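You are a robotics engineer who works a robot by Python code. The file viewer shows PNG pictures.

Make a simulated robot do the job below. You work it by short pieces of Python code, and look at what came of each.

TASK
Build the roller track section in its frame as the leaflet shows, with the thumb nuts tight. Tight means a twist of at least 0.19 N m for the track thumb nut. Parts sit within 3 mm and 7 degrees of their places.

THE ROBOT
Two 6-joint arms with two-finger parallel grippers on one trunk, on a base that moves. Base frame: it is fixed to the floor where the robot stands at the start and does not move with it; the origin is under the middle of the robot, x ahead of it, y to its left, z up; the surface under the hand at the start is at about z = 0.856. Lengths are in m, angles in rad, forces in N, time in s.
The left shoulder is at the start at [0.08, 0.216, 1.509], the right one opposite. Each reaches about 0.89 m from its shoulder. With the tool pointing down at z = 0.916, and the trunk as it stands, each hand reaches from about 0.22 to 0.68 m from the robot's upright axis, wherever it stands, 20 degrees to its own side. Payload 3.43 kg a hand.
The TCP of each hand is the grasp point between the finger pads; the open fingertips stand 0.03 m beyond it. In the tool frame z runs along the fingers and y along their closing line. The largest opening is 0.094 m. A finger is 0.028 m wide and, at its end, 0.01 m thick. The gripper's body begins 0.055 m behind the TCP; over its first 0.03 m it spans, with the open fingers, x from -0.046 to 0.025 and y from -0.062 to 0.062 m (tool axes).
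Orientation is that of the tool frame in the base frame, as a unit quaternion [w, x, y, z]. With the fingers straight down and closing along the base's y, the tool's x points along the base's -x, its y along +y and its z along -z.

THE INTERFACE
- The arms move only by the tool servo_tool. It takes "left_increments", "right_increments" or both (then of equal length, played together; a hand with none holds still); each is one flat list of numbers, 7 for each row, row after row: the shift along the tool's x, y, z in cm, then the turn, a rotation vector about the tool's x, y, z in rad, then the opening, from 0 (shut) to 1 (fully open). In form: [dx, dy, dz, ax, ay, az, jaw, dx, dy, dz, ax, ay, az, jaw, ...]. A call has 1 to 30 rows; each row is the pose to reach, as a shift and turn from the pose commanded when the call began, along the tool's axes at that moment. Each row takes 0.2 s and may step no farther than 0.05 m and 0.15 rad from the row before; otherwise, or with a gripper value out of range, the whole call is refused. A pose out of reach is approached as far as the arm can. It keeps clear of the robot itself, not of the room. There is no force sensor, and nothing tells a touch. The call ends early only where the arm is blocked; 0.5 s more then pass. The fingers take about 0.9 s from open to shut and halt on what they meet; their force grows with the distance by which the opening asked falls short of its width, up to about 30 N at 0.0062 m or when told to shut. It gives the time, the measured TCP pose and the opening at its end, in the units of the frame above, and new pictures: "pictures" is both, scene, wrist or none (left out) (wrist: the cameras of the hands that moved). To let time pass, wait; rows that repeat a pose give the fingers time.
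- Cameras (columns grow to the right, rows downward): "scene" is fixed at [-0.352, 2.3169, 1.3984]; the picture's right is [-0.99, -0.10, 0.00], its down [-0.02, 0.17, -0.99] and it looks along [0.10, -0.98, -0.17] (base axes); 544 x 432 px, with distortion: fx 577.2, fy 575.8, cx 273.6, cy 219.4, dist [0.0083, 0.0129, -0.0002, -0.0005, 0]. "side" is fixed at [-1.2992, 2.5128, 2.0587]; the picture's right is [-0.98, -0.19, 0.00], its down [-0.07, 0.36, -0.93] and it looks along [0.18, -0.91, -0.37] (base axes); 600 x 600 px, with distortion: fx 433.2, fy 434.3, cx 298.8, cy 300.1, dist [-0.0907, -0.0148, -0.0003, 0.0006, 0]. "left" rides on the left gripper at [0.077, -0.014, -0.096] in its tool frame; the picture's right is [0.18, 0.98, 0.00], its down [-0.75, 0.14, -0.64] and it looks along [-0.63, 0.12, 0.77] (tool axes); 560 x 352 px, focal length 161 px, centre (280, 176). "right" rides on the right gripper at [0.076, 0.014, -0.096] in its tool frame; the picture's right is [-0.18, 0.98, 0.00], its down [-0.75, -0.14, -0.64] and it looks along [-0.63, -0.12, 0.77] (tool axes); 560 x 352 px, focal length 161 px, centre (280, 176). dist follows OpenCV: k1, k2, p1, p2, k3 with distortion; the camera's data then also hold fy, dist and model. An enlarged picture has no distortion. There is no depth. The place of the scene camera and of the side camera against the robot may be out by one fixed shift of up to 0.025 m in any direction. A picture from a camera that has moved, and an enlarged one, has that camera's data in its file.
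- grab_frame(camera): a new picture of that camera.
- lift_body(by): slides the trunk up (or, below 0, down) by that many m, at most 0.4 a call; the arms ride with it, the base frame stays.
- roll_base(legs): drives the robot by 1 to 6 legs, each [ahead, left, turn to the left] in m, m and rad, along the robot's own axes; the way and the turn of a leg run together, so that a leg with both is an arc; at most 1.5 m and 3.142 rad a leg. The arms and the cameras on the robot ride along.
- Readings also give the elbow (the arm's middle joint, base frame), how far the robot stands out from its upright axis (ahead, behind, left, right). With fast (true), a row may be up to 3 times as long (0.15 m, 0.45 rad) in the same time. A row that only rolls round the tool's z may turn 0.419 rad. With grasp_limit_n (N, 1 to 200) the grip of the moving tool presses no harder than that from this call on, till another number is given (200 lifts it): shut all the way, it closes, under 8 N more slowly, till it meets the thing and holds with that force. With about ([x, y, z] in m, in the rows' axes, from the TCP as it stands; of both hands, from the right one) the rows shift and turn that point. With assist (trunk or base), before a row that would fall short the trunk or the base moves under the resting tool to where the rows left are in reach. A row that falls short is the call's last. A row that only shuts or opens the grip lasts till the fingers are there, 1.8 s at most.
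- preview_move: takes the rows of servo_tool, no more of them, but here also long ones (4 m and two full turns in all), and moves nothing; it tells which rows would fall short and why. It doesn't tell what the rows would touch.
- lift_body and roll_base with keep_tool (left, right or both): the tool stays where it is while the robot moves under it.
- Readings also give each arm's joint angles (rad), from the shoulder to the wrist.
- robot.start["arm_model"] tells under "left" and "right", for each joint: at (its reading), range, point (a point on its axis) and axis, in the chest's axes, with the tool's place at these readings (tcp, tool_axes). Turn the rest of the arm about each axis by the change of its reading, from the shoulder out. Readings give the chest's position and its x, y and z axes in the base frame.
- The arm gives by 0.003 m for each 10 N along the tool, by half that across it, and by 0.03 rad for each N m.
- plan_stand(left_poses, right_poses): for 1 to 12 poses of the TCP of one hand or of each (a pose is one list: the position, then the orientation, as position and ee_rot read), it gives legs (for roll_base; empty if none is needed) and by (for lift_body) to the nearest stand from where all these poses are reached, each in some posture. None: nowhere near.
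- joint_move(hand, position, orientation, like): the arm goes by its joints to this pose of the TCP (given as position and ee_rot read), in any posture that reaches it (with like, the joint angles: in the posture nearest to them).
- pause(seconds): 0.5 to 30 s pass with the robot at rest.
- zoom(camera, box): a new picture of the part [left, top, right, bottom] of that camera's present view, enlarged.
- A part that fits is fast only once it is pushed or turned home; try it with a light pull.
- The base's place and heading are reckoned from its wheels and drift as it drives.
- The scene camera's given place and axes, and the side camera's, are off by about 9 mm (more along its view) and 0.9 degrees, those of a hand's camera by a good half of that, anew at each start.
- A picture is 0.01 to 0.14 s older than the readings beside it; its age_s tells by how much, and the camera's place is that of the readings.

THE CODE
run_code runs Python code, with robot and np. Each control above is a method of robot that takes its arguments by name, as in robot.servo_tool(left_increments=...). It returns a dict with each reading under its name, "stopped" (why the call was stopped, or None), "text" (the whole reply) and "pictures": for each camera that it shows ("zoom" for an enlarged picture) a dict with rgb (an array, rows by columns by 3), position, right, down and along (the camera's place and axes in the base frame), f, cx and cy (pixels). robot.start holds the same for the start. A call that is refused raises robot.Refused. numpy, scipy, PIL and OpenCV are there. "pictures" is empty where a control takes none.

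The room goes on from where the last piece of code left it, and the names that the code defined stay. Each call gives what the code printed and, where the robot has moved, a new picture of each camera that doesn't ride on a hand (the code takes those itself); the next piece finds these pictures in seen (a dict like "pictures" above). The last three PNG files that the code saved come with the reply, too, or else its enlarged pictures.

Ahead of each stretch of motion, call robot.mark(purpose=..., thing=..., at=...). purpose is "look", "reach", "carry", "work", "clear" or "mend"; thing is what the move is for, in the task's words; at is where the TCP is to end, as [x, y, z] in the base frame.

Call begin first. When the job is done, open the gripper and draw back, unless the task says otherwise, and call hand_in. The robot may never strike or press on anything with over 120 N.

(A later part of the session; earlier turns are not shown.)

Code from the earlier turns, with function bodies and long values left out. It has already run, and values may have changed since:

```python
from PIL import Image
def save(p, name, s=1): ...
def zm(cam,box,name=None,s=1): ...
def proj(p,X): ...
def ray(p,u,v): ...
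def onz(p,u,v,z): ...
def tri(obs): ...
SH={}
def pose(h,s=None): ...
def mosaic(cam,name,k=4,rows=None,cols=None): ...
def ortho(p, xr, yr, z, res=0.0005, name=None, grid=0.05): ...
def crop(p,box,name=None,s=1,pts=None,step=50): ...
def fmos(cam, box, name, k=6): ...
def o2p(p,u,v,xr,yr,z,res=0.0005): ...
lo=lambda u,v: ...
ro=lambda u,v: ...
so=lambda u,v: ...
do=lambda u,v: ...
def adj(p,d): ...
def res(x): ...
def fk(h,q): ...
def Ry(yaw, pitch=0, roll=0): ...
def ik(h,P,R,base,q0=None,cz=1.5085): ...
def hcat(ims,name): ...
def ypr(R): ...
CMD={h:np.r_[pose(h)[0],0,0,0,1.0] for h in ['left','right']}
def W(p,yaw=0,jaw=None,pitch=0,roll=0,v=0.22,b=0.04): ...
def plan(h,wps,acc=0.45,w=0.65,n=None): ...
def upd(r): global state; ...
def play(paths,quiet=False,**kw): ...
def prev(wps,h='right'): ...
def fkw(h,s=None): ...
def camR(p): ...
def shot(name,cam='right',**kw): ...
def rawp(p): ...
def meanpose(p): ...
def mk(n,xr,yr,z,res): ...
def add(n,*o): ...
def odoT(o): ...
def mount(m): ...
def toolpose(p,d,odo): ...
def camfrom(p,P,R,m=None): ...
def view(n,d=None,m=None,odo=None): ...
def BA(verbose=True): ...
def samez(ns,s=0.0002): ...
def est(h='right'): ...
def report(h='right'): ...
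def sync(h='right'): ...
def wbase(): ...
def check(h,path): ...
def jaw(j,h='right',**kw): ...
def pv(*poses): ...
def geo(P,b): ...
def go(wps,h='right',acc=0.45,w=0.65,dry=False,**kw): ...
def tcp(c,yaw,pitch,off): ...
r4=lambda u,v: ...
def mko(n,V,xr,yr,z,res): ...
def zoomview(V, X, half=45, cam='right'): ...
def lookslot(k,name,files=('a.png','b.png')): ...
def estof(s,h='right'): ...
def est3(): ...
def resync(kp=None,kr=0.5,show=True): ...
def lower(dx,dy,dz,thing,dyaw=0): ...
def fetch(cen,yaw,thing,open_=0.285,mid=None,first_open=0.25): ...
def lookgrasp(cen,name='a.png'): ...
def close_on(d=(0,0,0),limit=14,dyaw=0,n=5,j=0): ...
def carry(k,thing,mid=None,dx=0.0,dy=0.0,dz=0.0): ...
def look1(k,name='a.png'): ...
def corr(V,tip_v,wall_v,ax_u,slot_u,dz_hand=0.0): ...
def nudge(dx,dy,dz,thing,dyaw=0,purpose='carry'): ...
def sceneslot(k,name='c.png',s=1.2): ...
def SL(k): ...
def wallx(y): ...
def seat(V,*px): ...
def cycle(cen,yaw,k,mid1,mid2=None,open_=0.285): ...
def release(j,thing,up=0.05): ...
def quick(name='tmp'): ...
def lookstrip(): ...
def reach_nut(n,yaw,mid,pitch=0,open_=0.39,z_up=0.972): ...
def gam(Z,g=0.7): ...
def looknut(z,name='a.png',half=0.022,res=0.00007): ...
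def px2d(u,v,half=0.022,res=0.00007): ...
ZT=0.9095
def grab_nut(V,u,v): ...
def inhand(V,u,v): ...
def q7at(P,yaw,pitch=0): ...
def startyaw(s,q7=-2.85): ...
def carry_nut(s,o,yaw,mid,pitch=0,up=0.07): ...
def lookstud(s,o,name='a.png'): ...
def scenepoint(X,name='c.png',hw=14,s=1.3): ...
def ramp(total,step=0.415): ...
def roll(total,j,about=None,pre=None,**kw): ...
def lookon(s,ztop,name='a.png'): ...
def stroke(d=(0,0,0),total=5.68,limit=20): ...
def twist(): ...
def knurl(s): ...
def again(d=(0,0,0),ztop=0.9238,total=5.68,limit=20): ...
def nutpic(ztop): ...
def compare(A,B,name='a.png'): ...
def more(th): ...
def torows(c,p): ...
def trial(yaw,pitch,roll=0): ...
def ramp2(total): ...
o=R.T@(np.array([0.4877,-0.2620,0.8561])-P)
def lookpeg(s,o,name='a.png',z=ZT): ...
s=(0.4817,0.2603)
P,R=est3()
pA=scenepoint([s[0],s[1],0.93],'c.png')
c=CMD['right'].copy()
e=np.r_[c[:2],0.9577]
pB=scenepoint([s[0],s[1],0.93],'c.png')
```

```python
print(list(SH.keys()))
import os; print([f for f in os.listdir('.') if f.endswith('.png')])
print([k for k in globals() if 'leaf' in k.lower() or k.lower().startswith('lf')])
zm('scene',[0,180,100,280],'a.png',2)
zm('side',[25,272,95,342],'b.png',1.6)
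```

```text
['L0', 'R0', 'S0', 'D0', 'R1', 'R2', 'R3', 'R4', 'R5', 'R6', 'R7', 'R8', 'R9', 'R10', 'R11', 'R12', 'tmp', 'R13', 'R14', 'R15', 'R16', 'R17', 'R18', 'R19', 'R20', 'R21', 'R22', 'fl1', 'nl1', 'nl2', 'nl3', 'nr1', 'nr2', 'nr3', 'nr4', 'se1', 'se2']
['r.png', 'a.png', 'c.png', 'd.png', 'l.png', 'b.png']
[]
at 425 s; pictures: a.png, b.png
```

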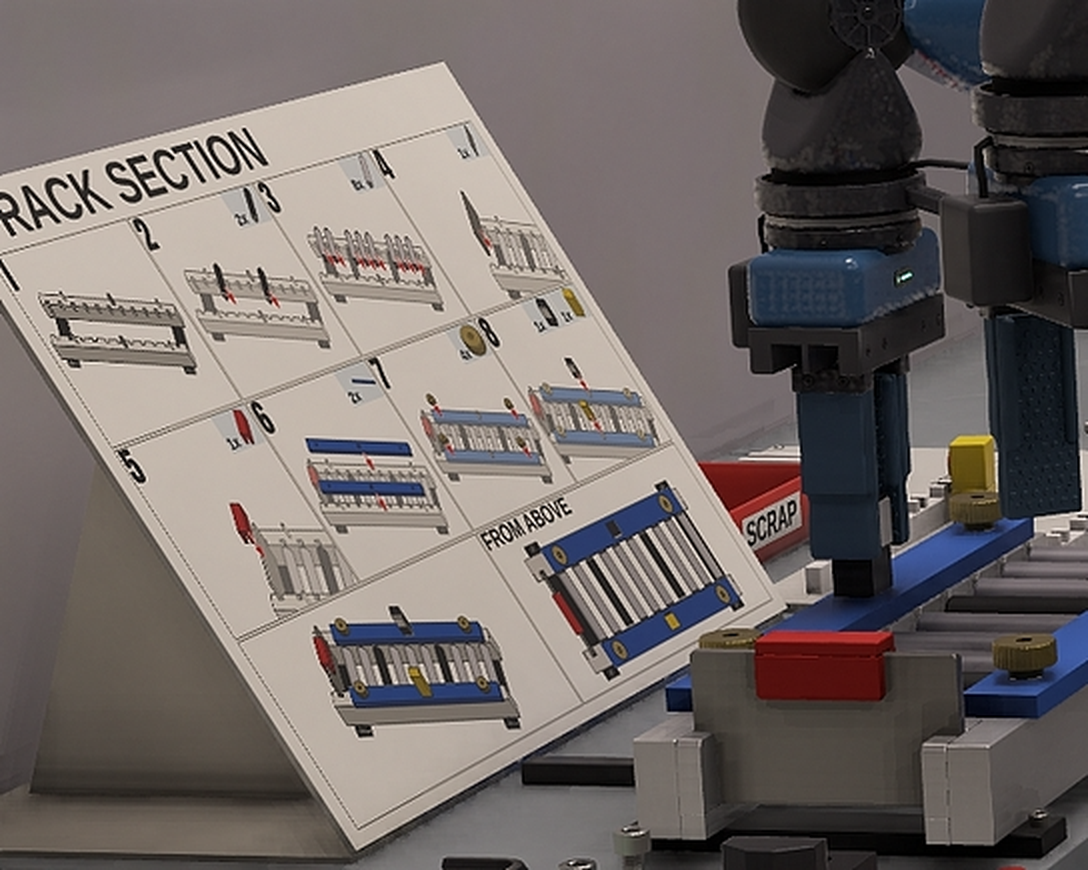

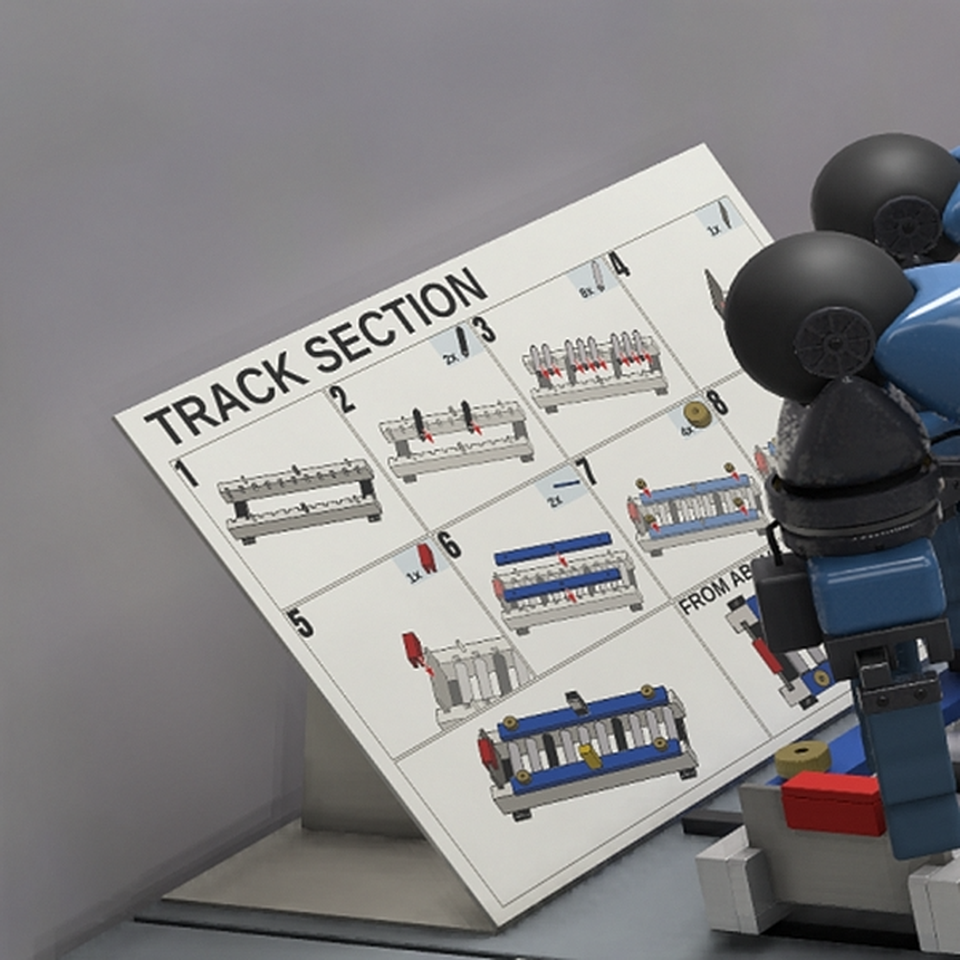

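```python
def big(p,box,k=6,g=0.55):
    a=p['rgb'][box[1]:box[3],box[0]:box[2]].astype(float)/255
    im=Image.fromarray((np.clip(a**g*1.15,0,1)*255).astype(np.uint8)).resize(((box[2]-box[0])*k,(box[3]-box[1])*k),Image.BICUBIC)
    from PIL import ImageDraw
    d=ImageDraw.Draw(im)
    for u in range((box[0]//10+1)*10,box[2],10): d.line([((u-box[0])*k,0),((u-box[0])*k,8)],fill=(0,255,0)); d.text(((u-box[0])*k-8,10),str(u),fill=(0,255,0))
    for v in range((box[1]//10+1)*10,box[3],10): d.line([(0,(v-box[1])*k),(8,(v-box[1])*k)],fill=(0,255,0)); d.text((10,(v-box[1])*k-5),str(v),fill=(0,255,0))
    return im
big(pA,[190,220,380,380]).save('a.png'); big(pB,[190,220,380,380]).save('b.png')
print(pA['f'],pA['cx'],pA['cy'],pB['cx'],pB['cy'])
```

```text
9130.6 3056.5 -158.2 3056.5 -158.2
at 425 s; pictures: a.png, b.png
```

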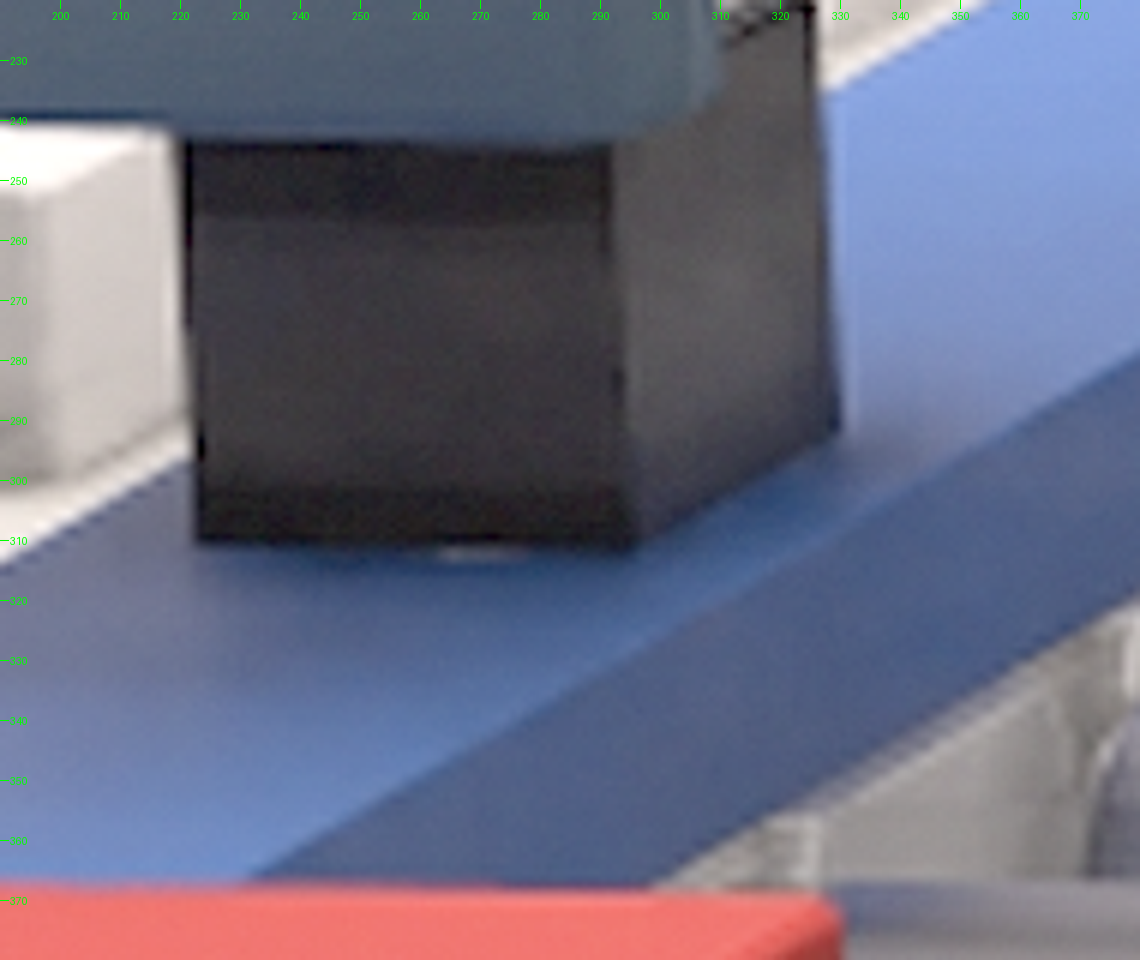

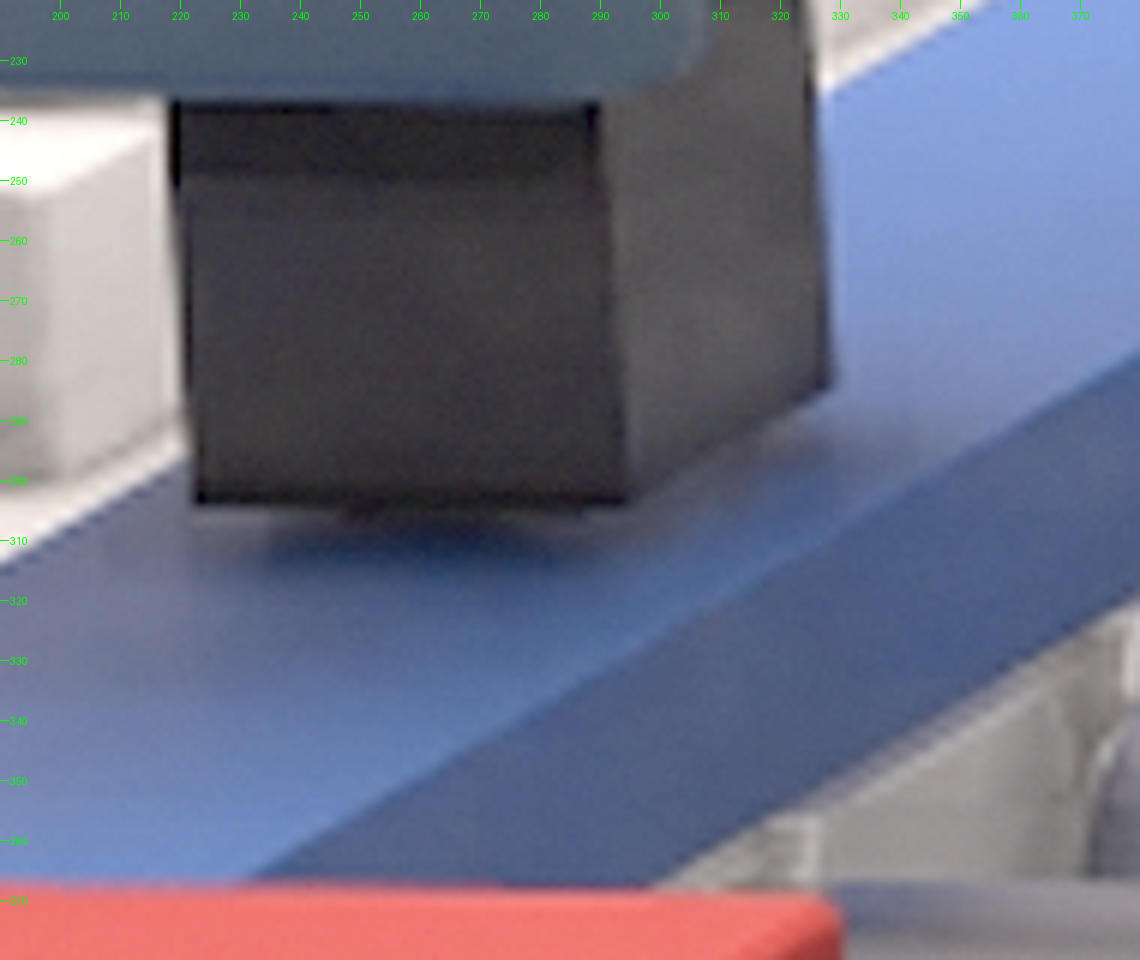

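```python
c=CMD['right'].copy()
robot.mark(purpose='work',thing='sensor',at=[c[0],c[1],0.9588])
go([W(np.r_[c[:2],0.9735],0,0,v=0.035)])
p0=scenepoint([s[0],s[1],0.93],None)
go([W(np.r_[c[:2],0.9690],0,0,v=0.015,b=0.001),W(np.r_[c[:2],0.9546],0,0,v=0.025)],grasp_limit_n=200)
pC=scenepoint([s[0],s[1],0.93],None)
big(p0,[190,190,380,350]).save('a.png'); big(pC,[190,220,380,380]).save('b.png')
```

```text
t 425.7 cmd [0.4827, 0.2584, 0.9735, 0.0, 0.0, 0.0, 0.0] | err mm [-0.1 -1.   3.6] deg [-0.1   0.2   0.12] gap 0.021 q7 0.789
t 427.0 cmd [0.4827, 0.2584, 0.9546, 0.0, 0.0, 0.0, 0.0] | err mm [-0.8  0.9  3.2] deg [-0.18  0.21  0.42] gap 0.021 q7 0.789
at 427 s; pictures: scene, side, a.png, b.png
```

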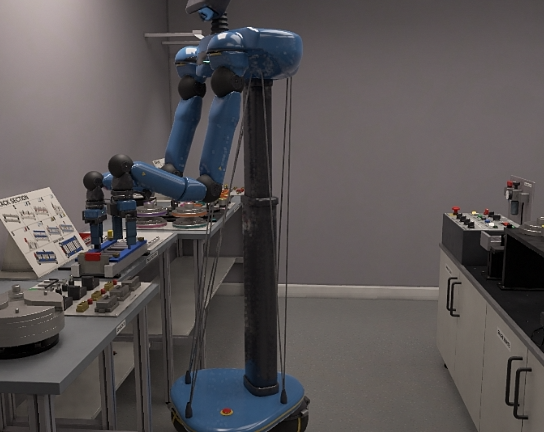

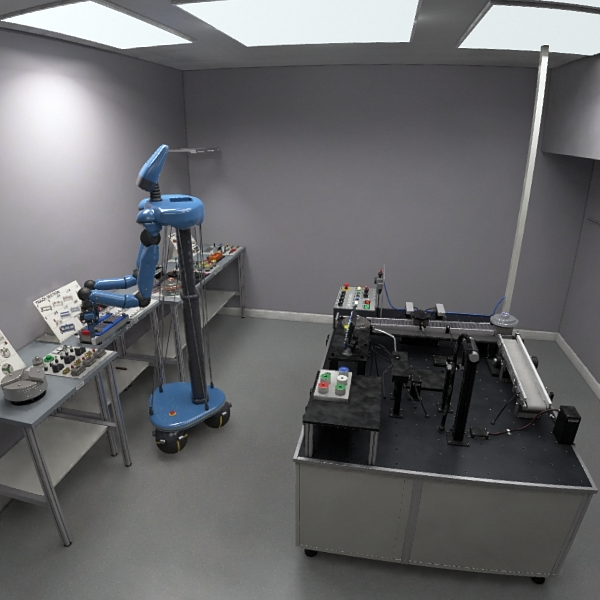

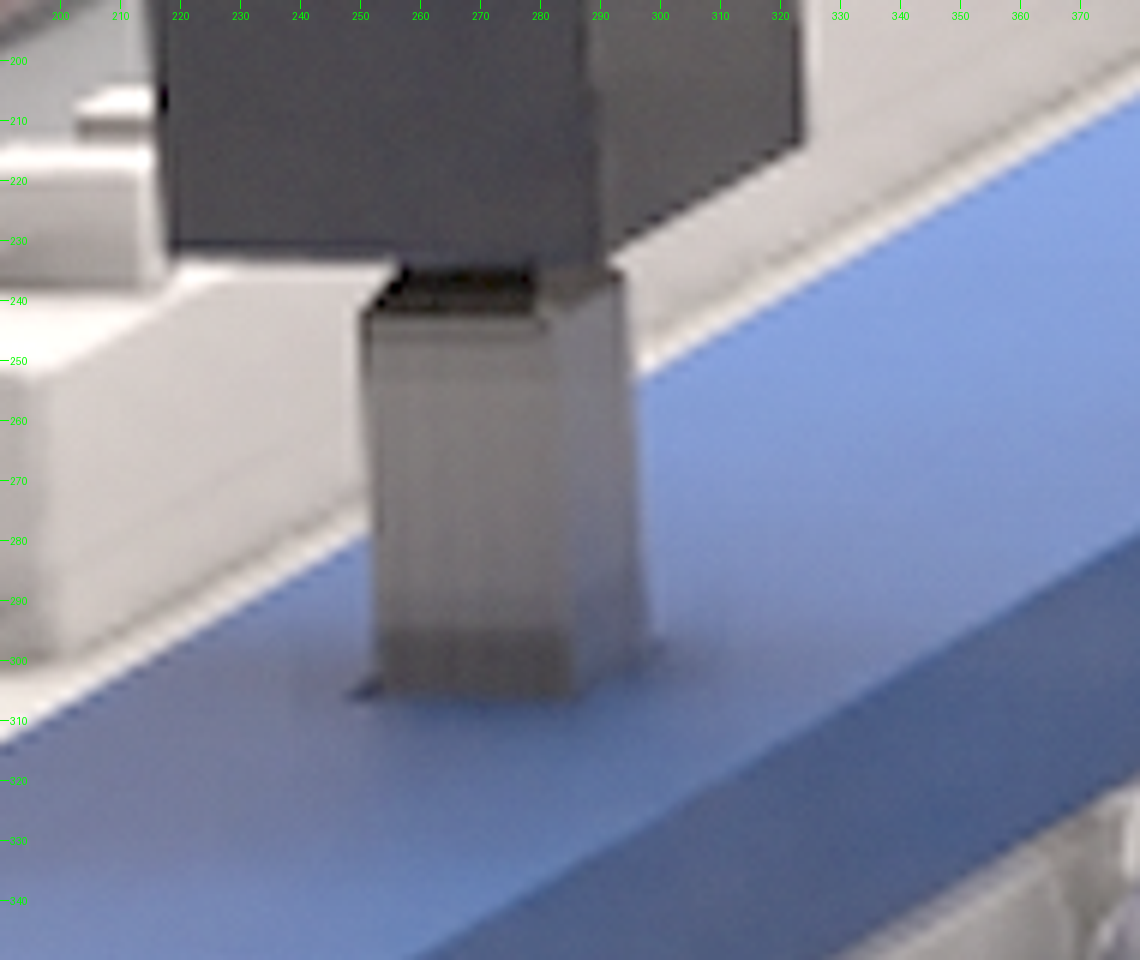

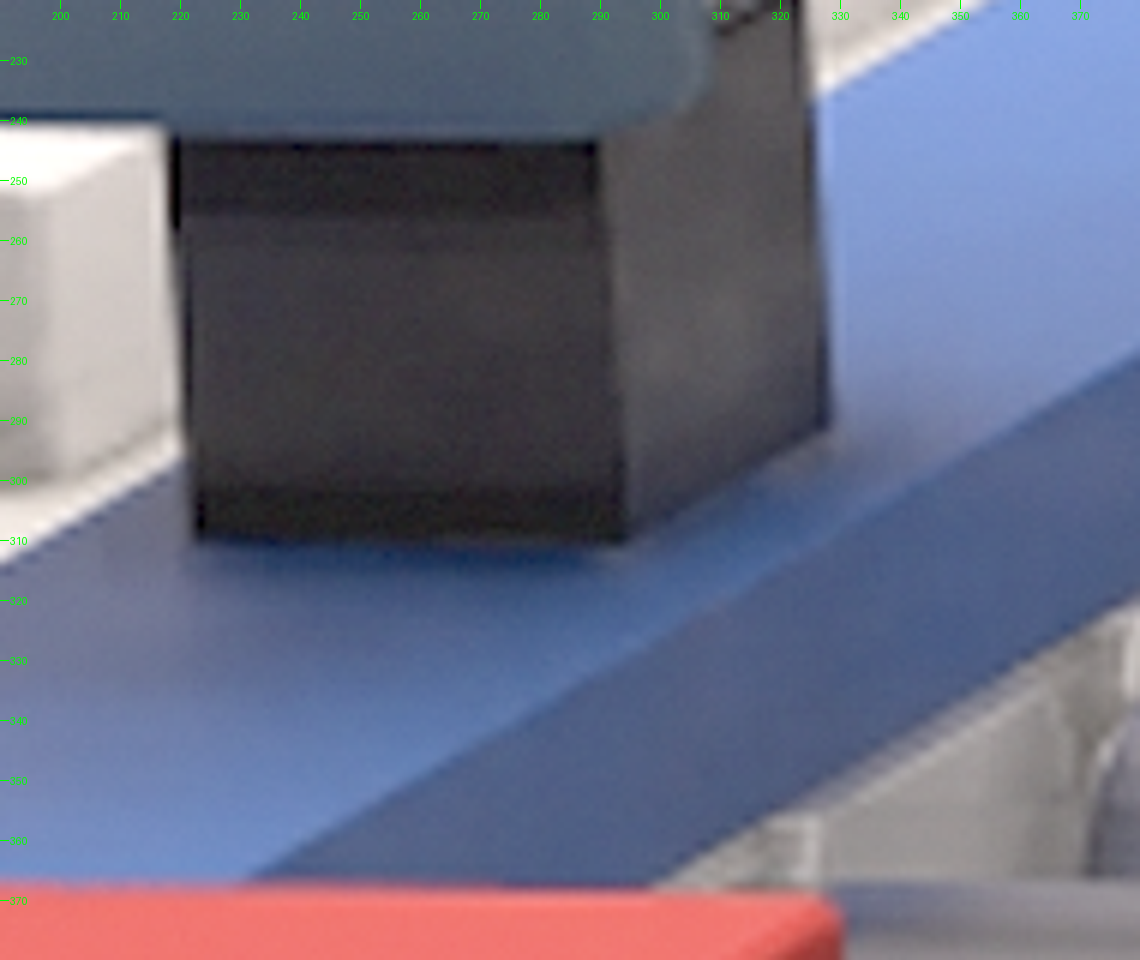

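```python
c=CMD['right'].copy()
robot.mark(purpose='work',thing='sensor',at=[c[0],c[1],0.958])
go([W(np.r_[c[:2],0.9352],0,0,v=0.025)],grasp_limit_n=200)
pD=scenepoint([s[0],s[1],0.93],None); big(pD,[190,220,380,380]).save('b.png')
```

```text
t 428.2 cmd [0.4827, 0.2584, 0.9352, 0.0, 0.0, 0.0, 0.0] | err mm [-1.7  1.8 23. ] deg [-0.19  0.89  0.46] gap 0.021 q7 0.791
at 428 s; pictures: scene, side, b.png
```

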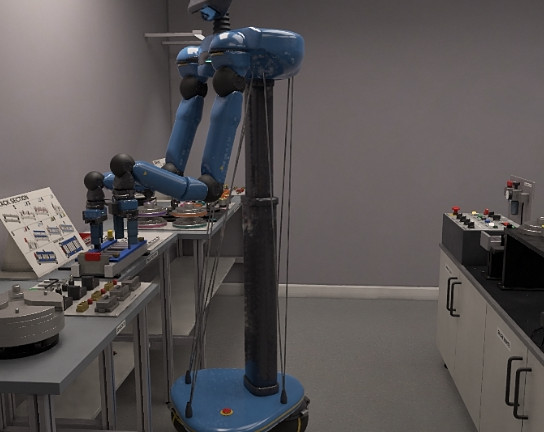

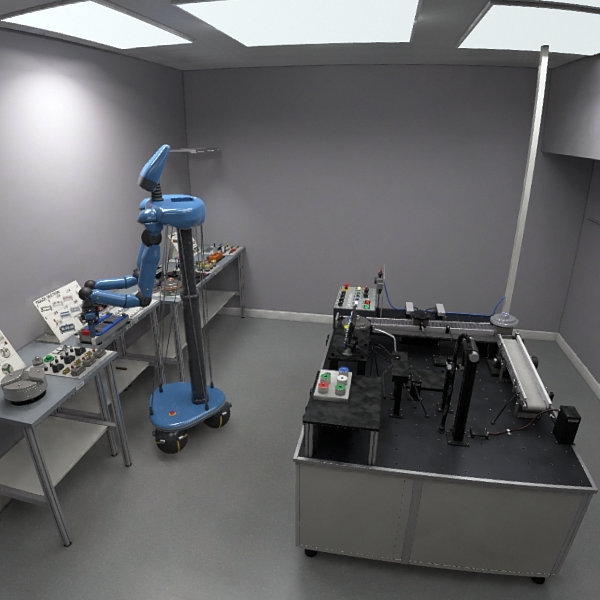

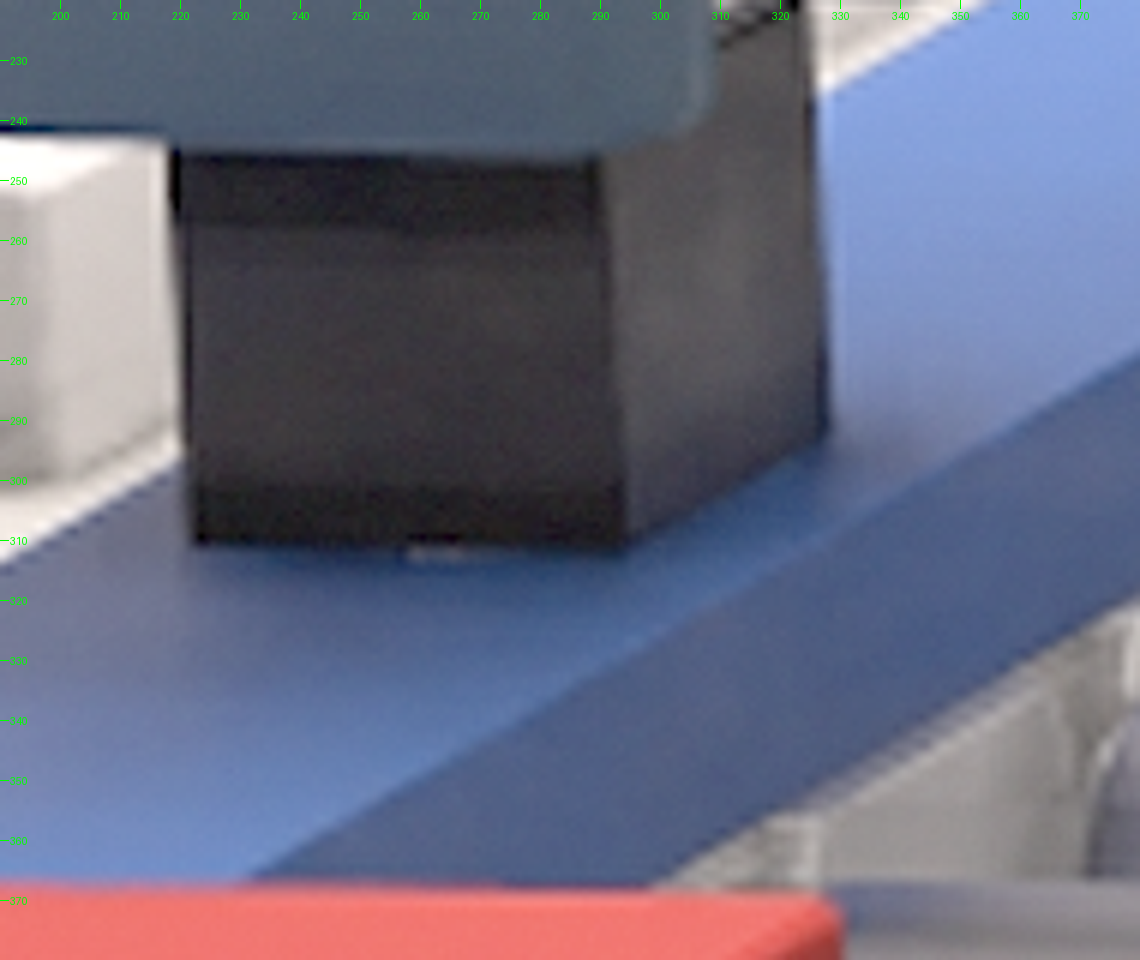

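```python
c=CMD['right'].copy()
robot.mark(purpose='work',thing='sensor',at=[c[0],c[1],0.958])
go([W(np.r_[c[:2],0.951],0,0,v=0.03,b=0.001),W(np.r_[c[:2],0.9553],0,0,v=0.008)])
pE=scenepoint([s[0],s[1],0.93],None); big(pE,[190,220,380,380]).save('b.png')
```

```text
t 429.6 cmd [0.4827, 0.2584, 0.9553, 0.0, 0.0, 0.0, 0.0] | err mm [-0.9  1.7  2.8] deg [-0.11  0.27  0.31] gap 0.021 q7 0.791
at 430 s; pictures: scene, side, b.png
```

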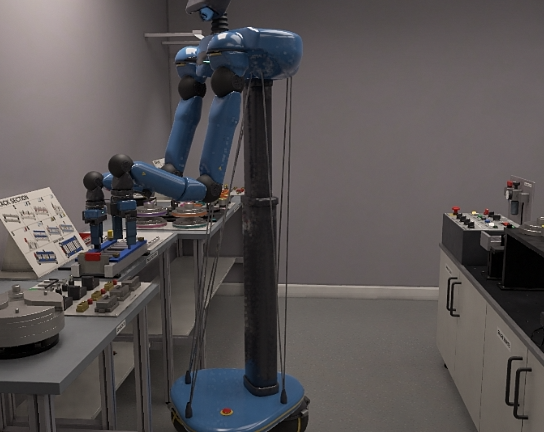

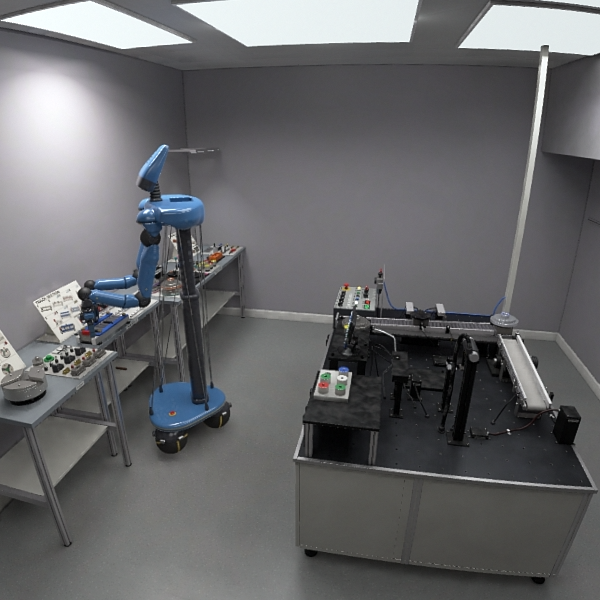

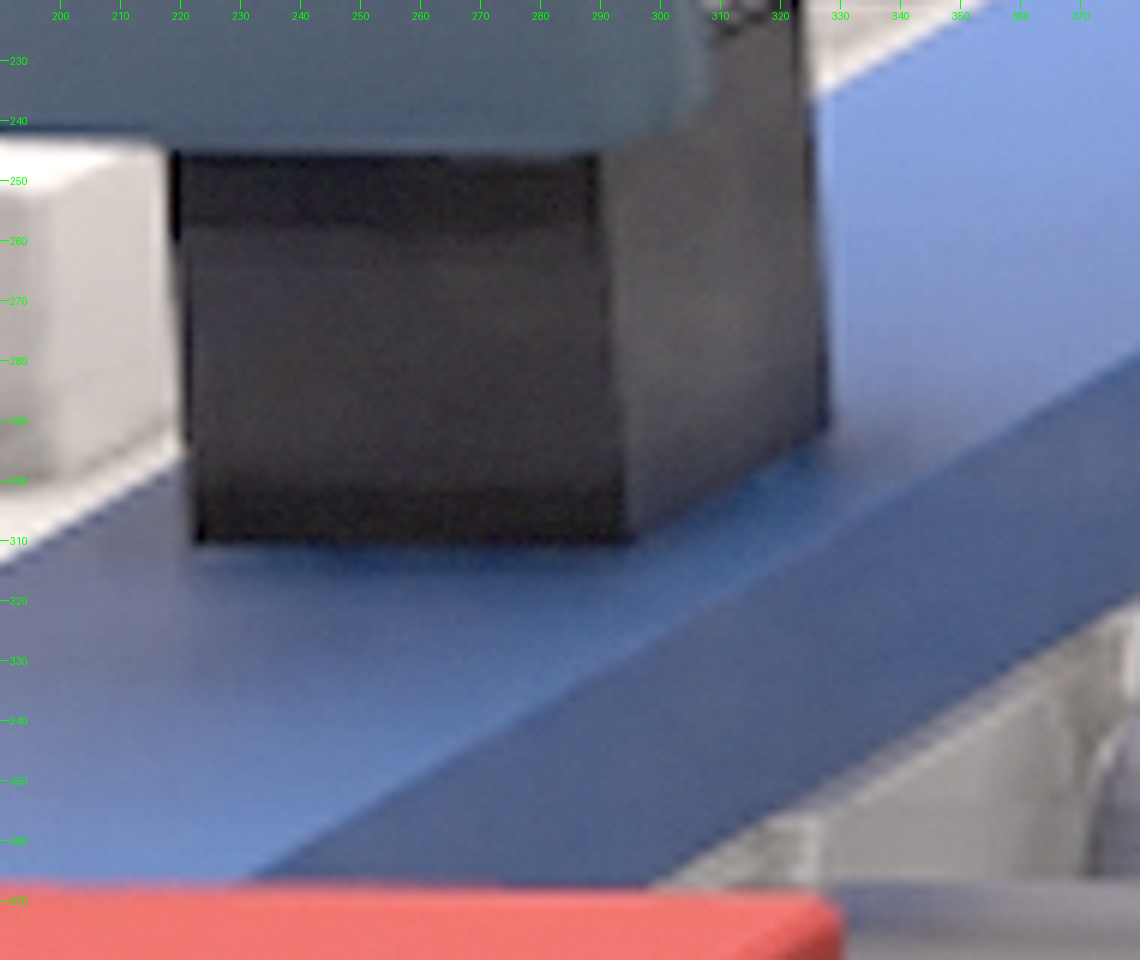

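```python
nudge(0,0,1.5,'sensor',purpose='work')
pF=scenepoint([s[0],s[1],0.93],None); big(pF,[190,220,380,380]).save('b.png')
```

```text
t 430.0 cmd [0.4827, 0.2584, 0.9568, 0.0, 0.0, 0.0, 0.0] | err mm [-0.3  1.1  0.8] deg [-0.01  0.16  0.38] gap 0.021 q7 0.789
at 430 s; pictures: scene, side, b.png
```

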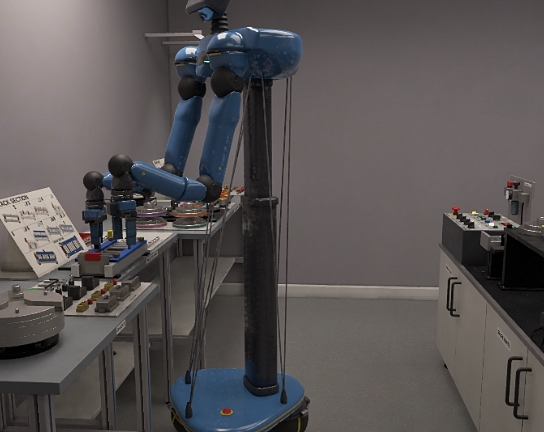

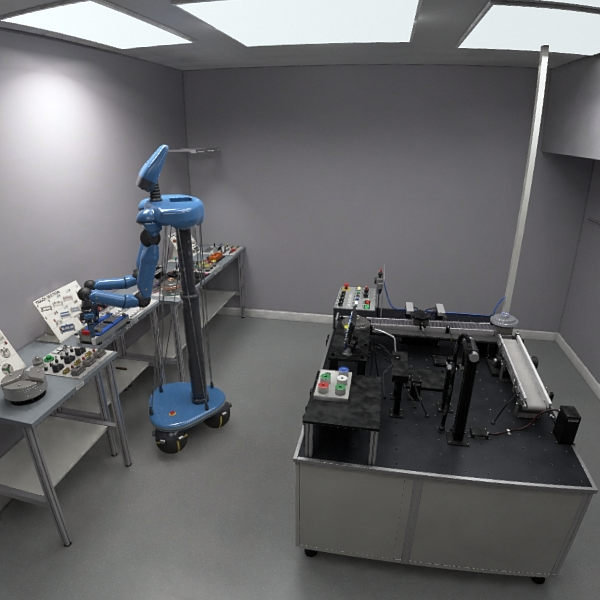

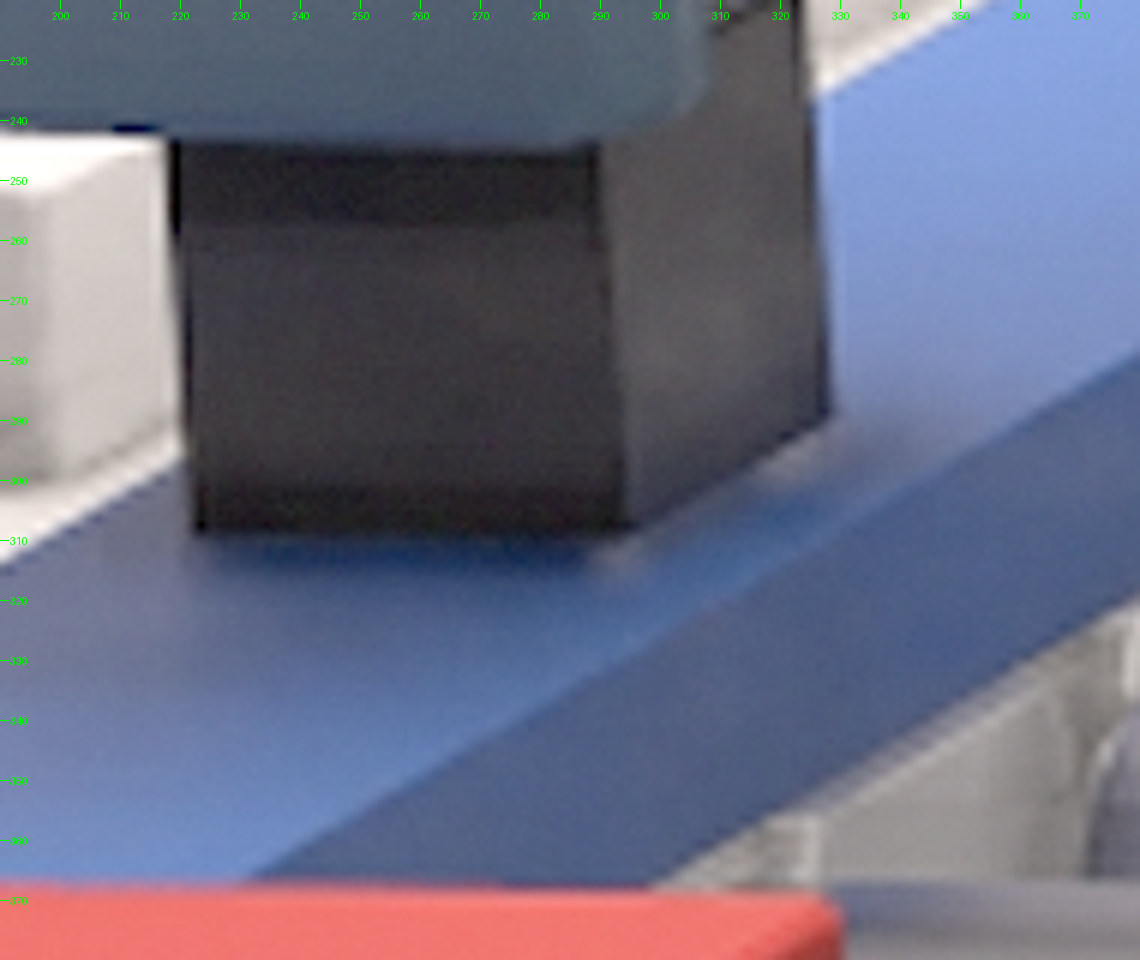

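```python
nudge(0,0,2.0,'sensor',purpose='work')
pG=scenepoint([s[0],s[1],0.93],None); big(pG,[190,220,380,380]).save('b.png')
```

```text
t 430.5 cmd [0.4827, 0.2584, 0.9588, 0.0, 0.0, 0.0, 0.0] | err mm [-0.6  0.9  2.3] deg [-0.13  0.14  0.36] gap 0.021 q7 0.791
at 431 s; pictures: scene, side, b.png
```

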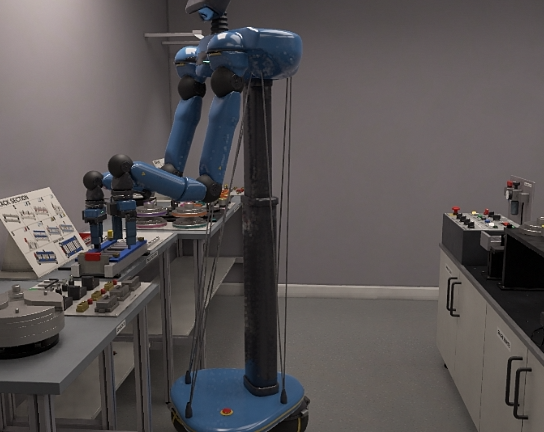

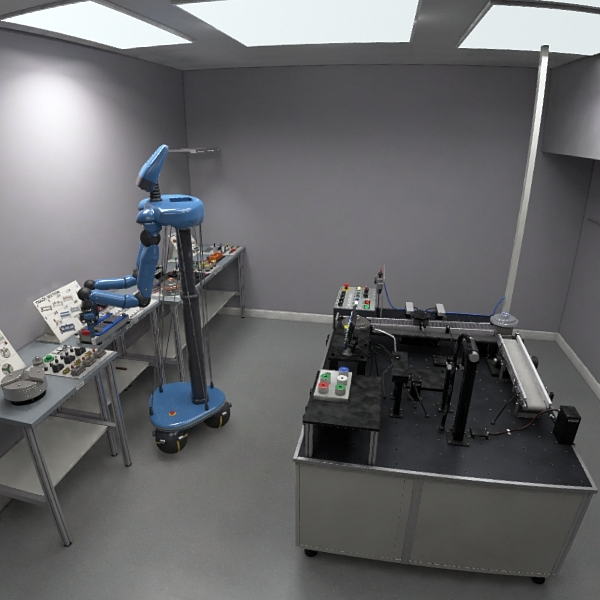

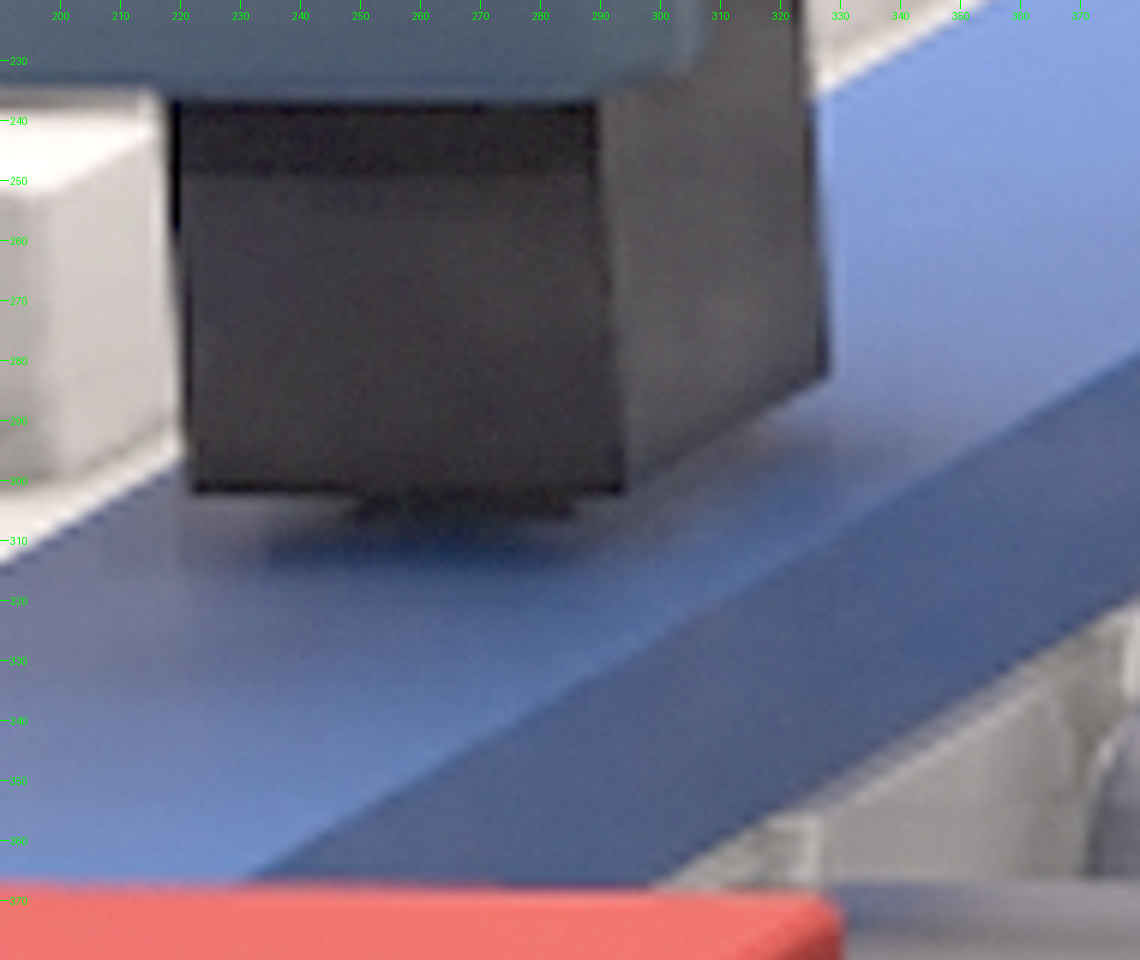

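```python
c=CMD['right'].copy()
robot.mark(purpose='work',thing='sensor',at=[c[0],c[1],0.958])
go([W(np.r_[c[:2],0.9725],0,0,v=0.04)])
go([W(np.r_[c[:2],0.9690],0,0,v=0.02,b=0.001),W(np.r_[c[:2],0.9435],0,0,v=0.03)],grasp_limit_n=200)
go([W(np.r_[c[:2],0.9545],0,0,v=0.03)])
c=release(0.45,'sensor')
pH=scenepoint([s[0],s[1],0.93],'c.png'); big(pH,[190,220,380,380]).save('b.png')
V=quick(); Z=gam(zoomview(V,[s[0],s[1],0.93])); ortho(Z,[s[0]-0.022,s[0]+0.022],[s[1]-0.022,s[1]+0.022],ZT,name='a.png',res=0.00007,grid=0.005)
```

```text
t 431.7 cmd [0.4827, 0.2584, 0.9725, 0.0, 0.0, 0.0, 0.0] | err mm [-2.  -0.2  3.7] deg [-0.1   0.24  0.1 ] gap 0.021 q7 0.792
t 433.0 cmd [0.4827, 0.2584, 0.9435, 0.0, 0.0, 0.0, 0.0] | err mm [-1.7  0.7 14.1] deg [-0.12  0.63  0.25] gap 0.021 q7 0.791
t 434.0 cmd [0.4827, 0.2584, 0.9545, 0.0, 0.0, 0.0, 0.0] | err mm [-0.9  0.6  3.7] deg [-0.03  0.18  0.11] gap 0.021 q7 0.792
t 435.1 cmd [0.4827, 0.2584, 0.9545, 0.0, 0.0, 0.0, 0.45] | err mm [-0.3  0.3  3.1] deg [-0.09  0.14  0.13] gap 0.0419 q7 0.792
resync [0.  0.4 3.1] [-0.11  0.15  0.1 ]
cam [0.4082 0.2785 1.0535] tcp [0.4828 0.2588 0.9576] [-0.12  0.16  0.1 ]
at 435 s; pictures: scene, side, c.png, b.png, a.png
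```

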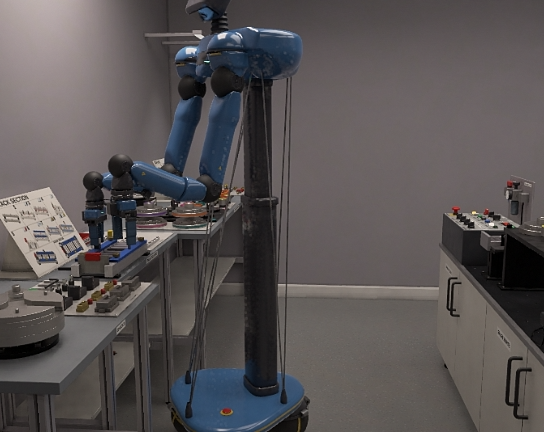

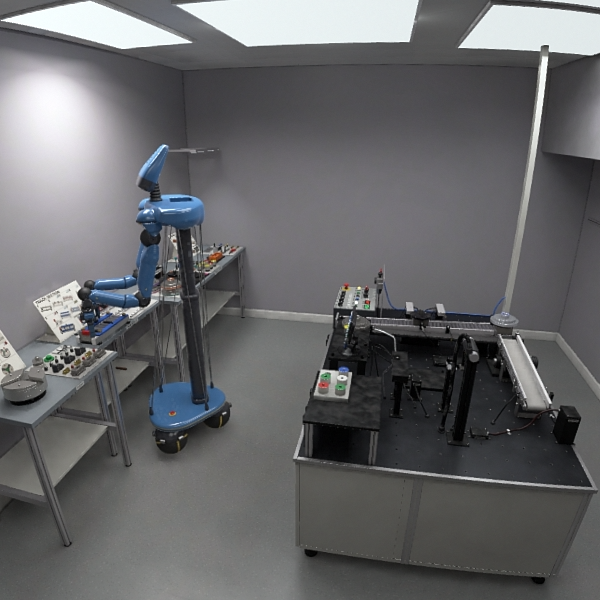

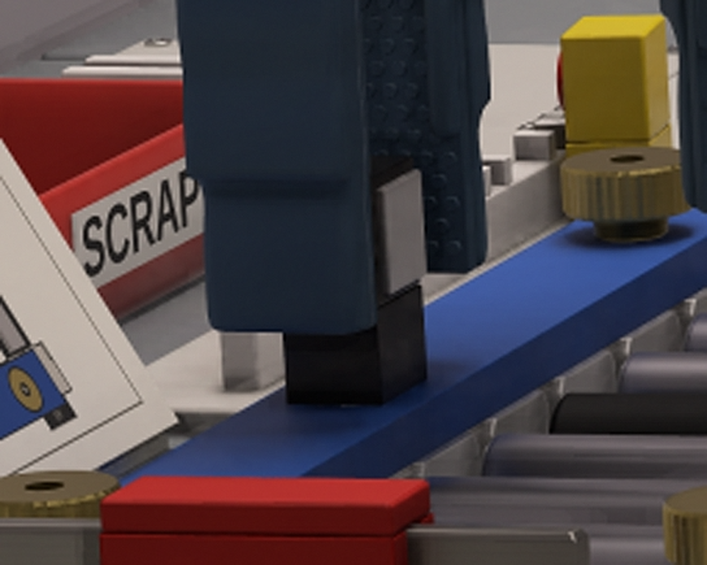

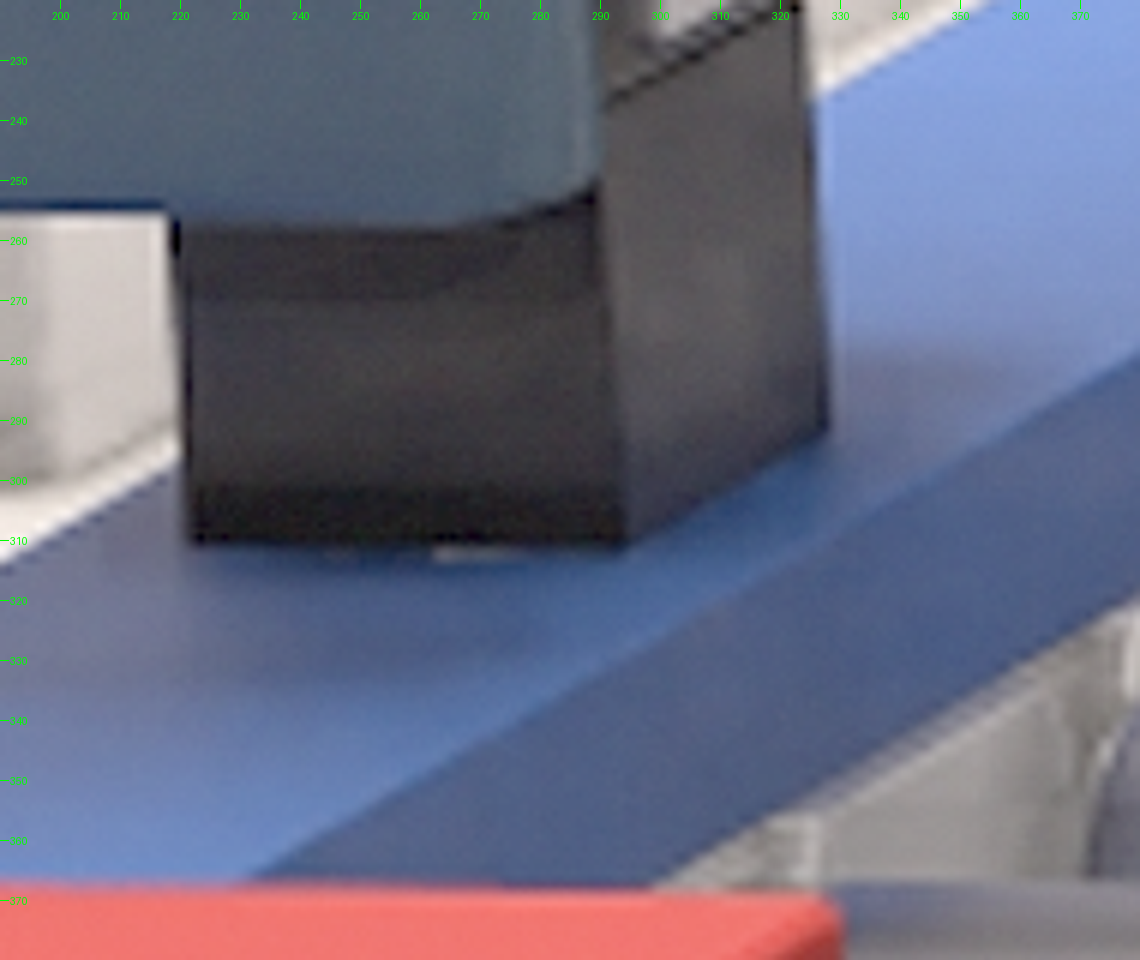

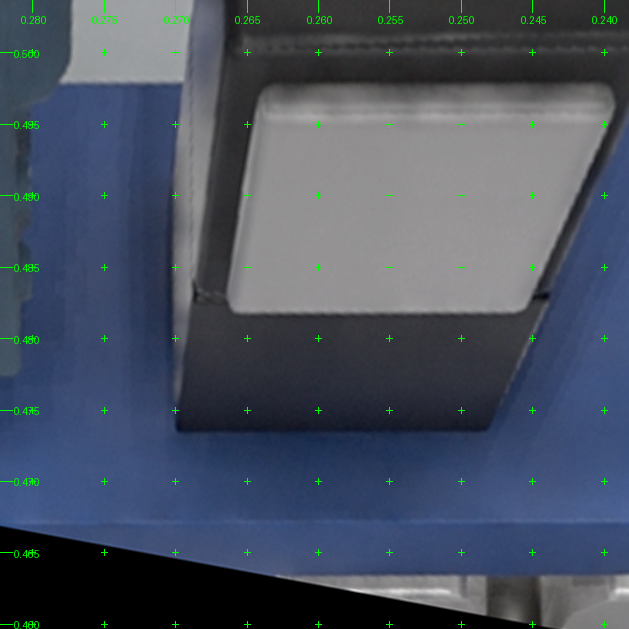

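```python
c=CMD['right'].copy()
g=np.array([0.5835,-0.139,0.9115]); yaw=8
wps=[W([c[0],c[1],0.996],0,0.45,v=0.12,b=0.012),W([0.53,0.04,0.99],4,0.47,b=0.08),W([g[0],g[1],0.962],yaw,0.5,b=0.02),W(g+[0,0,0.014],yaw,0.5,v=0.1,b=0.005),W(g,yaw,0.5,v=0.04)]
p=go(wps,dry=True)
robot.mark(purpose='reach',thing='reflector',at=g.tolist()); go(wps)
shot('ye1'); V=view('ye1'); print(V['TP'][0],ypr(V['TP'][1]),V['position'])
ortho(gam(V),[0.56,0.61],[-0.164,-0.114],0.8981,res=0.00008,grid=0.005,name='a.png')
ortho(gam(V),[0.565,0.615],[-0.164,-0.114],0.8561,res=0.00008,grid=0.005,name='b.png')
Image.fromarray(gam(V)['rgb']).resize((1120,704)).save('c.png')
```

```text
ok 18
t 439.0 cmd [0.5835, -0.139, 0.9115, 8.0, 0.0, 0.0, 0.5] | err mm [-0.1  1.5 -0.3] deg [ 0.06  0.01 -0.06] gap 0.0467 q7 -0.353
[ 0.58344646 -0.13768539  0.91116227] [ 8.03584611  0.00996134 -0.08466675] [ 0.50708775 -0.12841169  1.00711194]
at 439 s; pictures: scene, side, a.png, b.png, c.png
```

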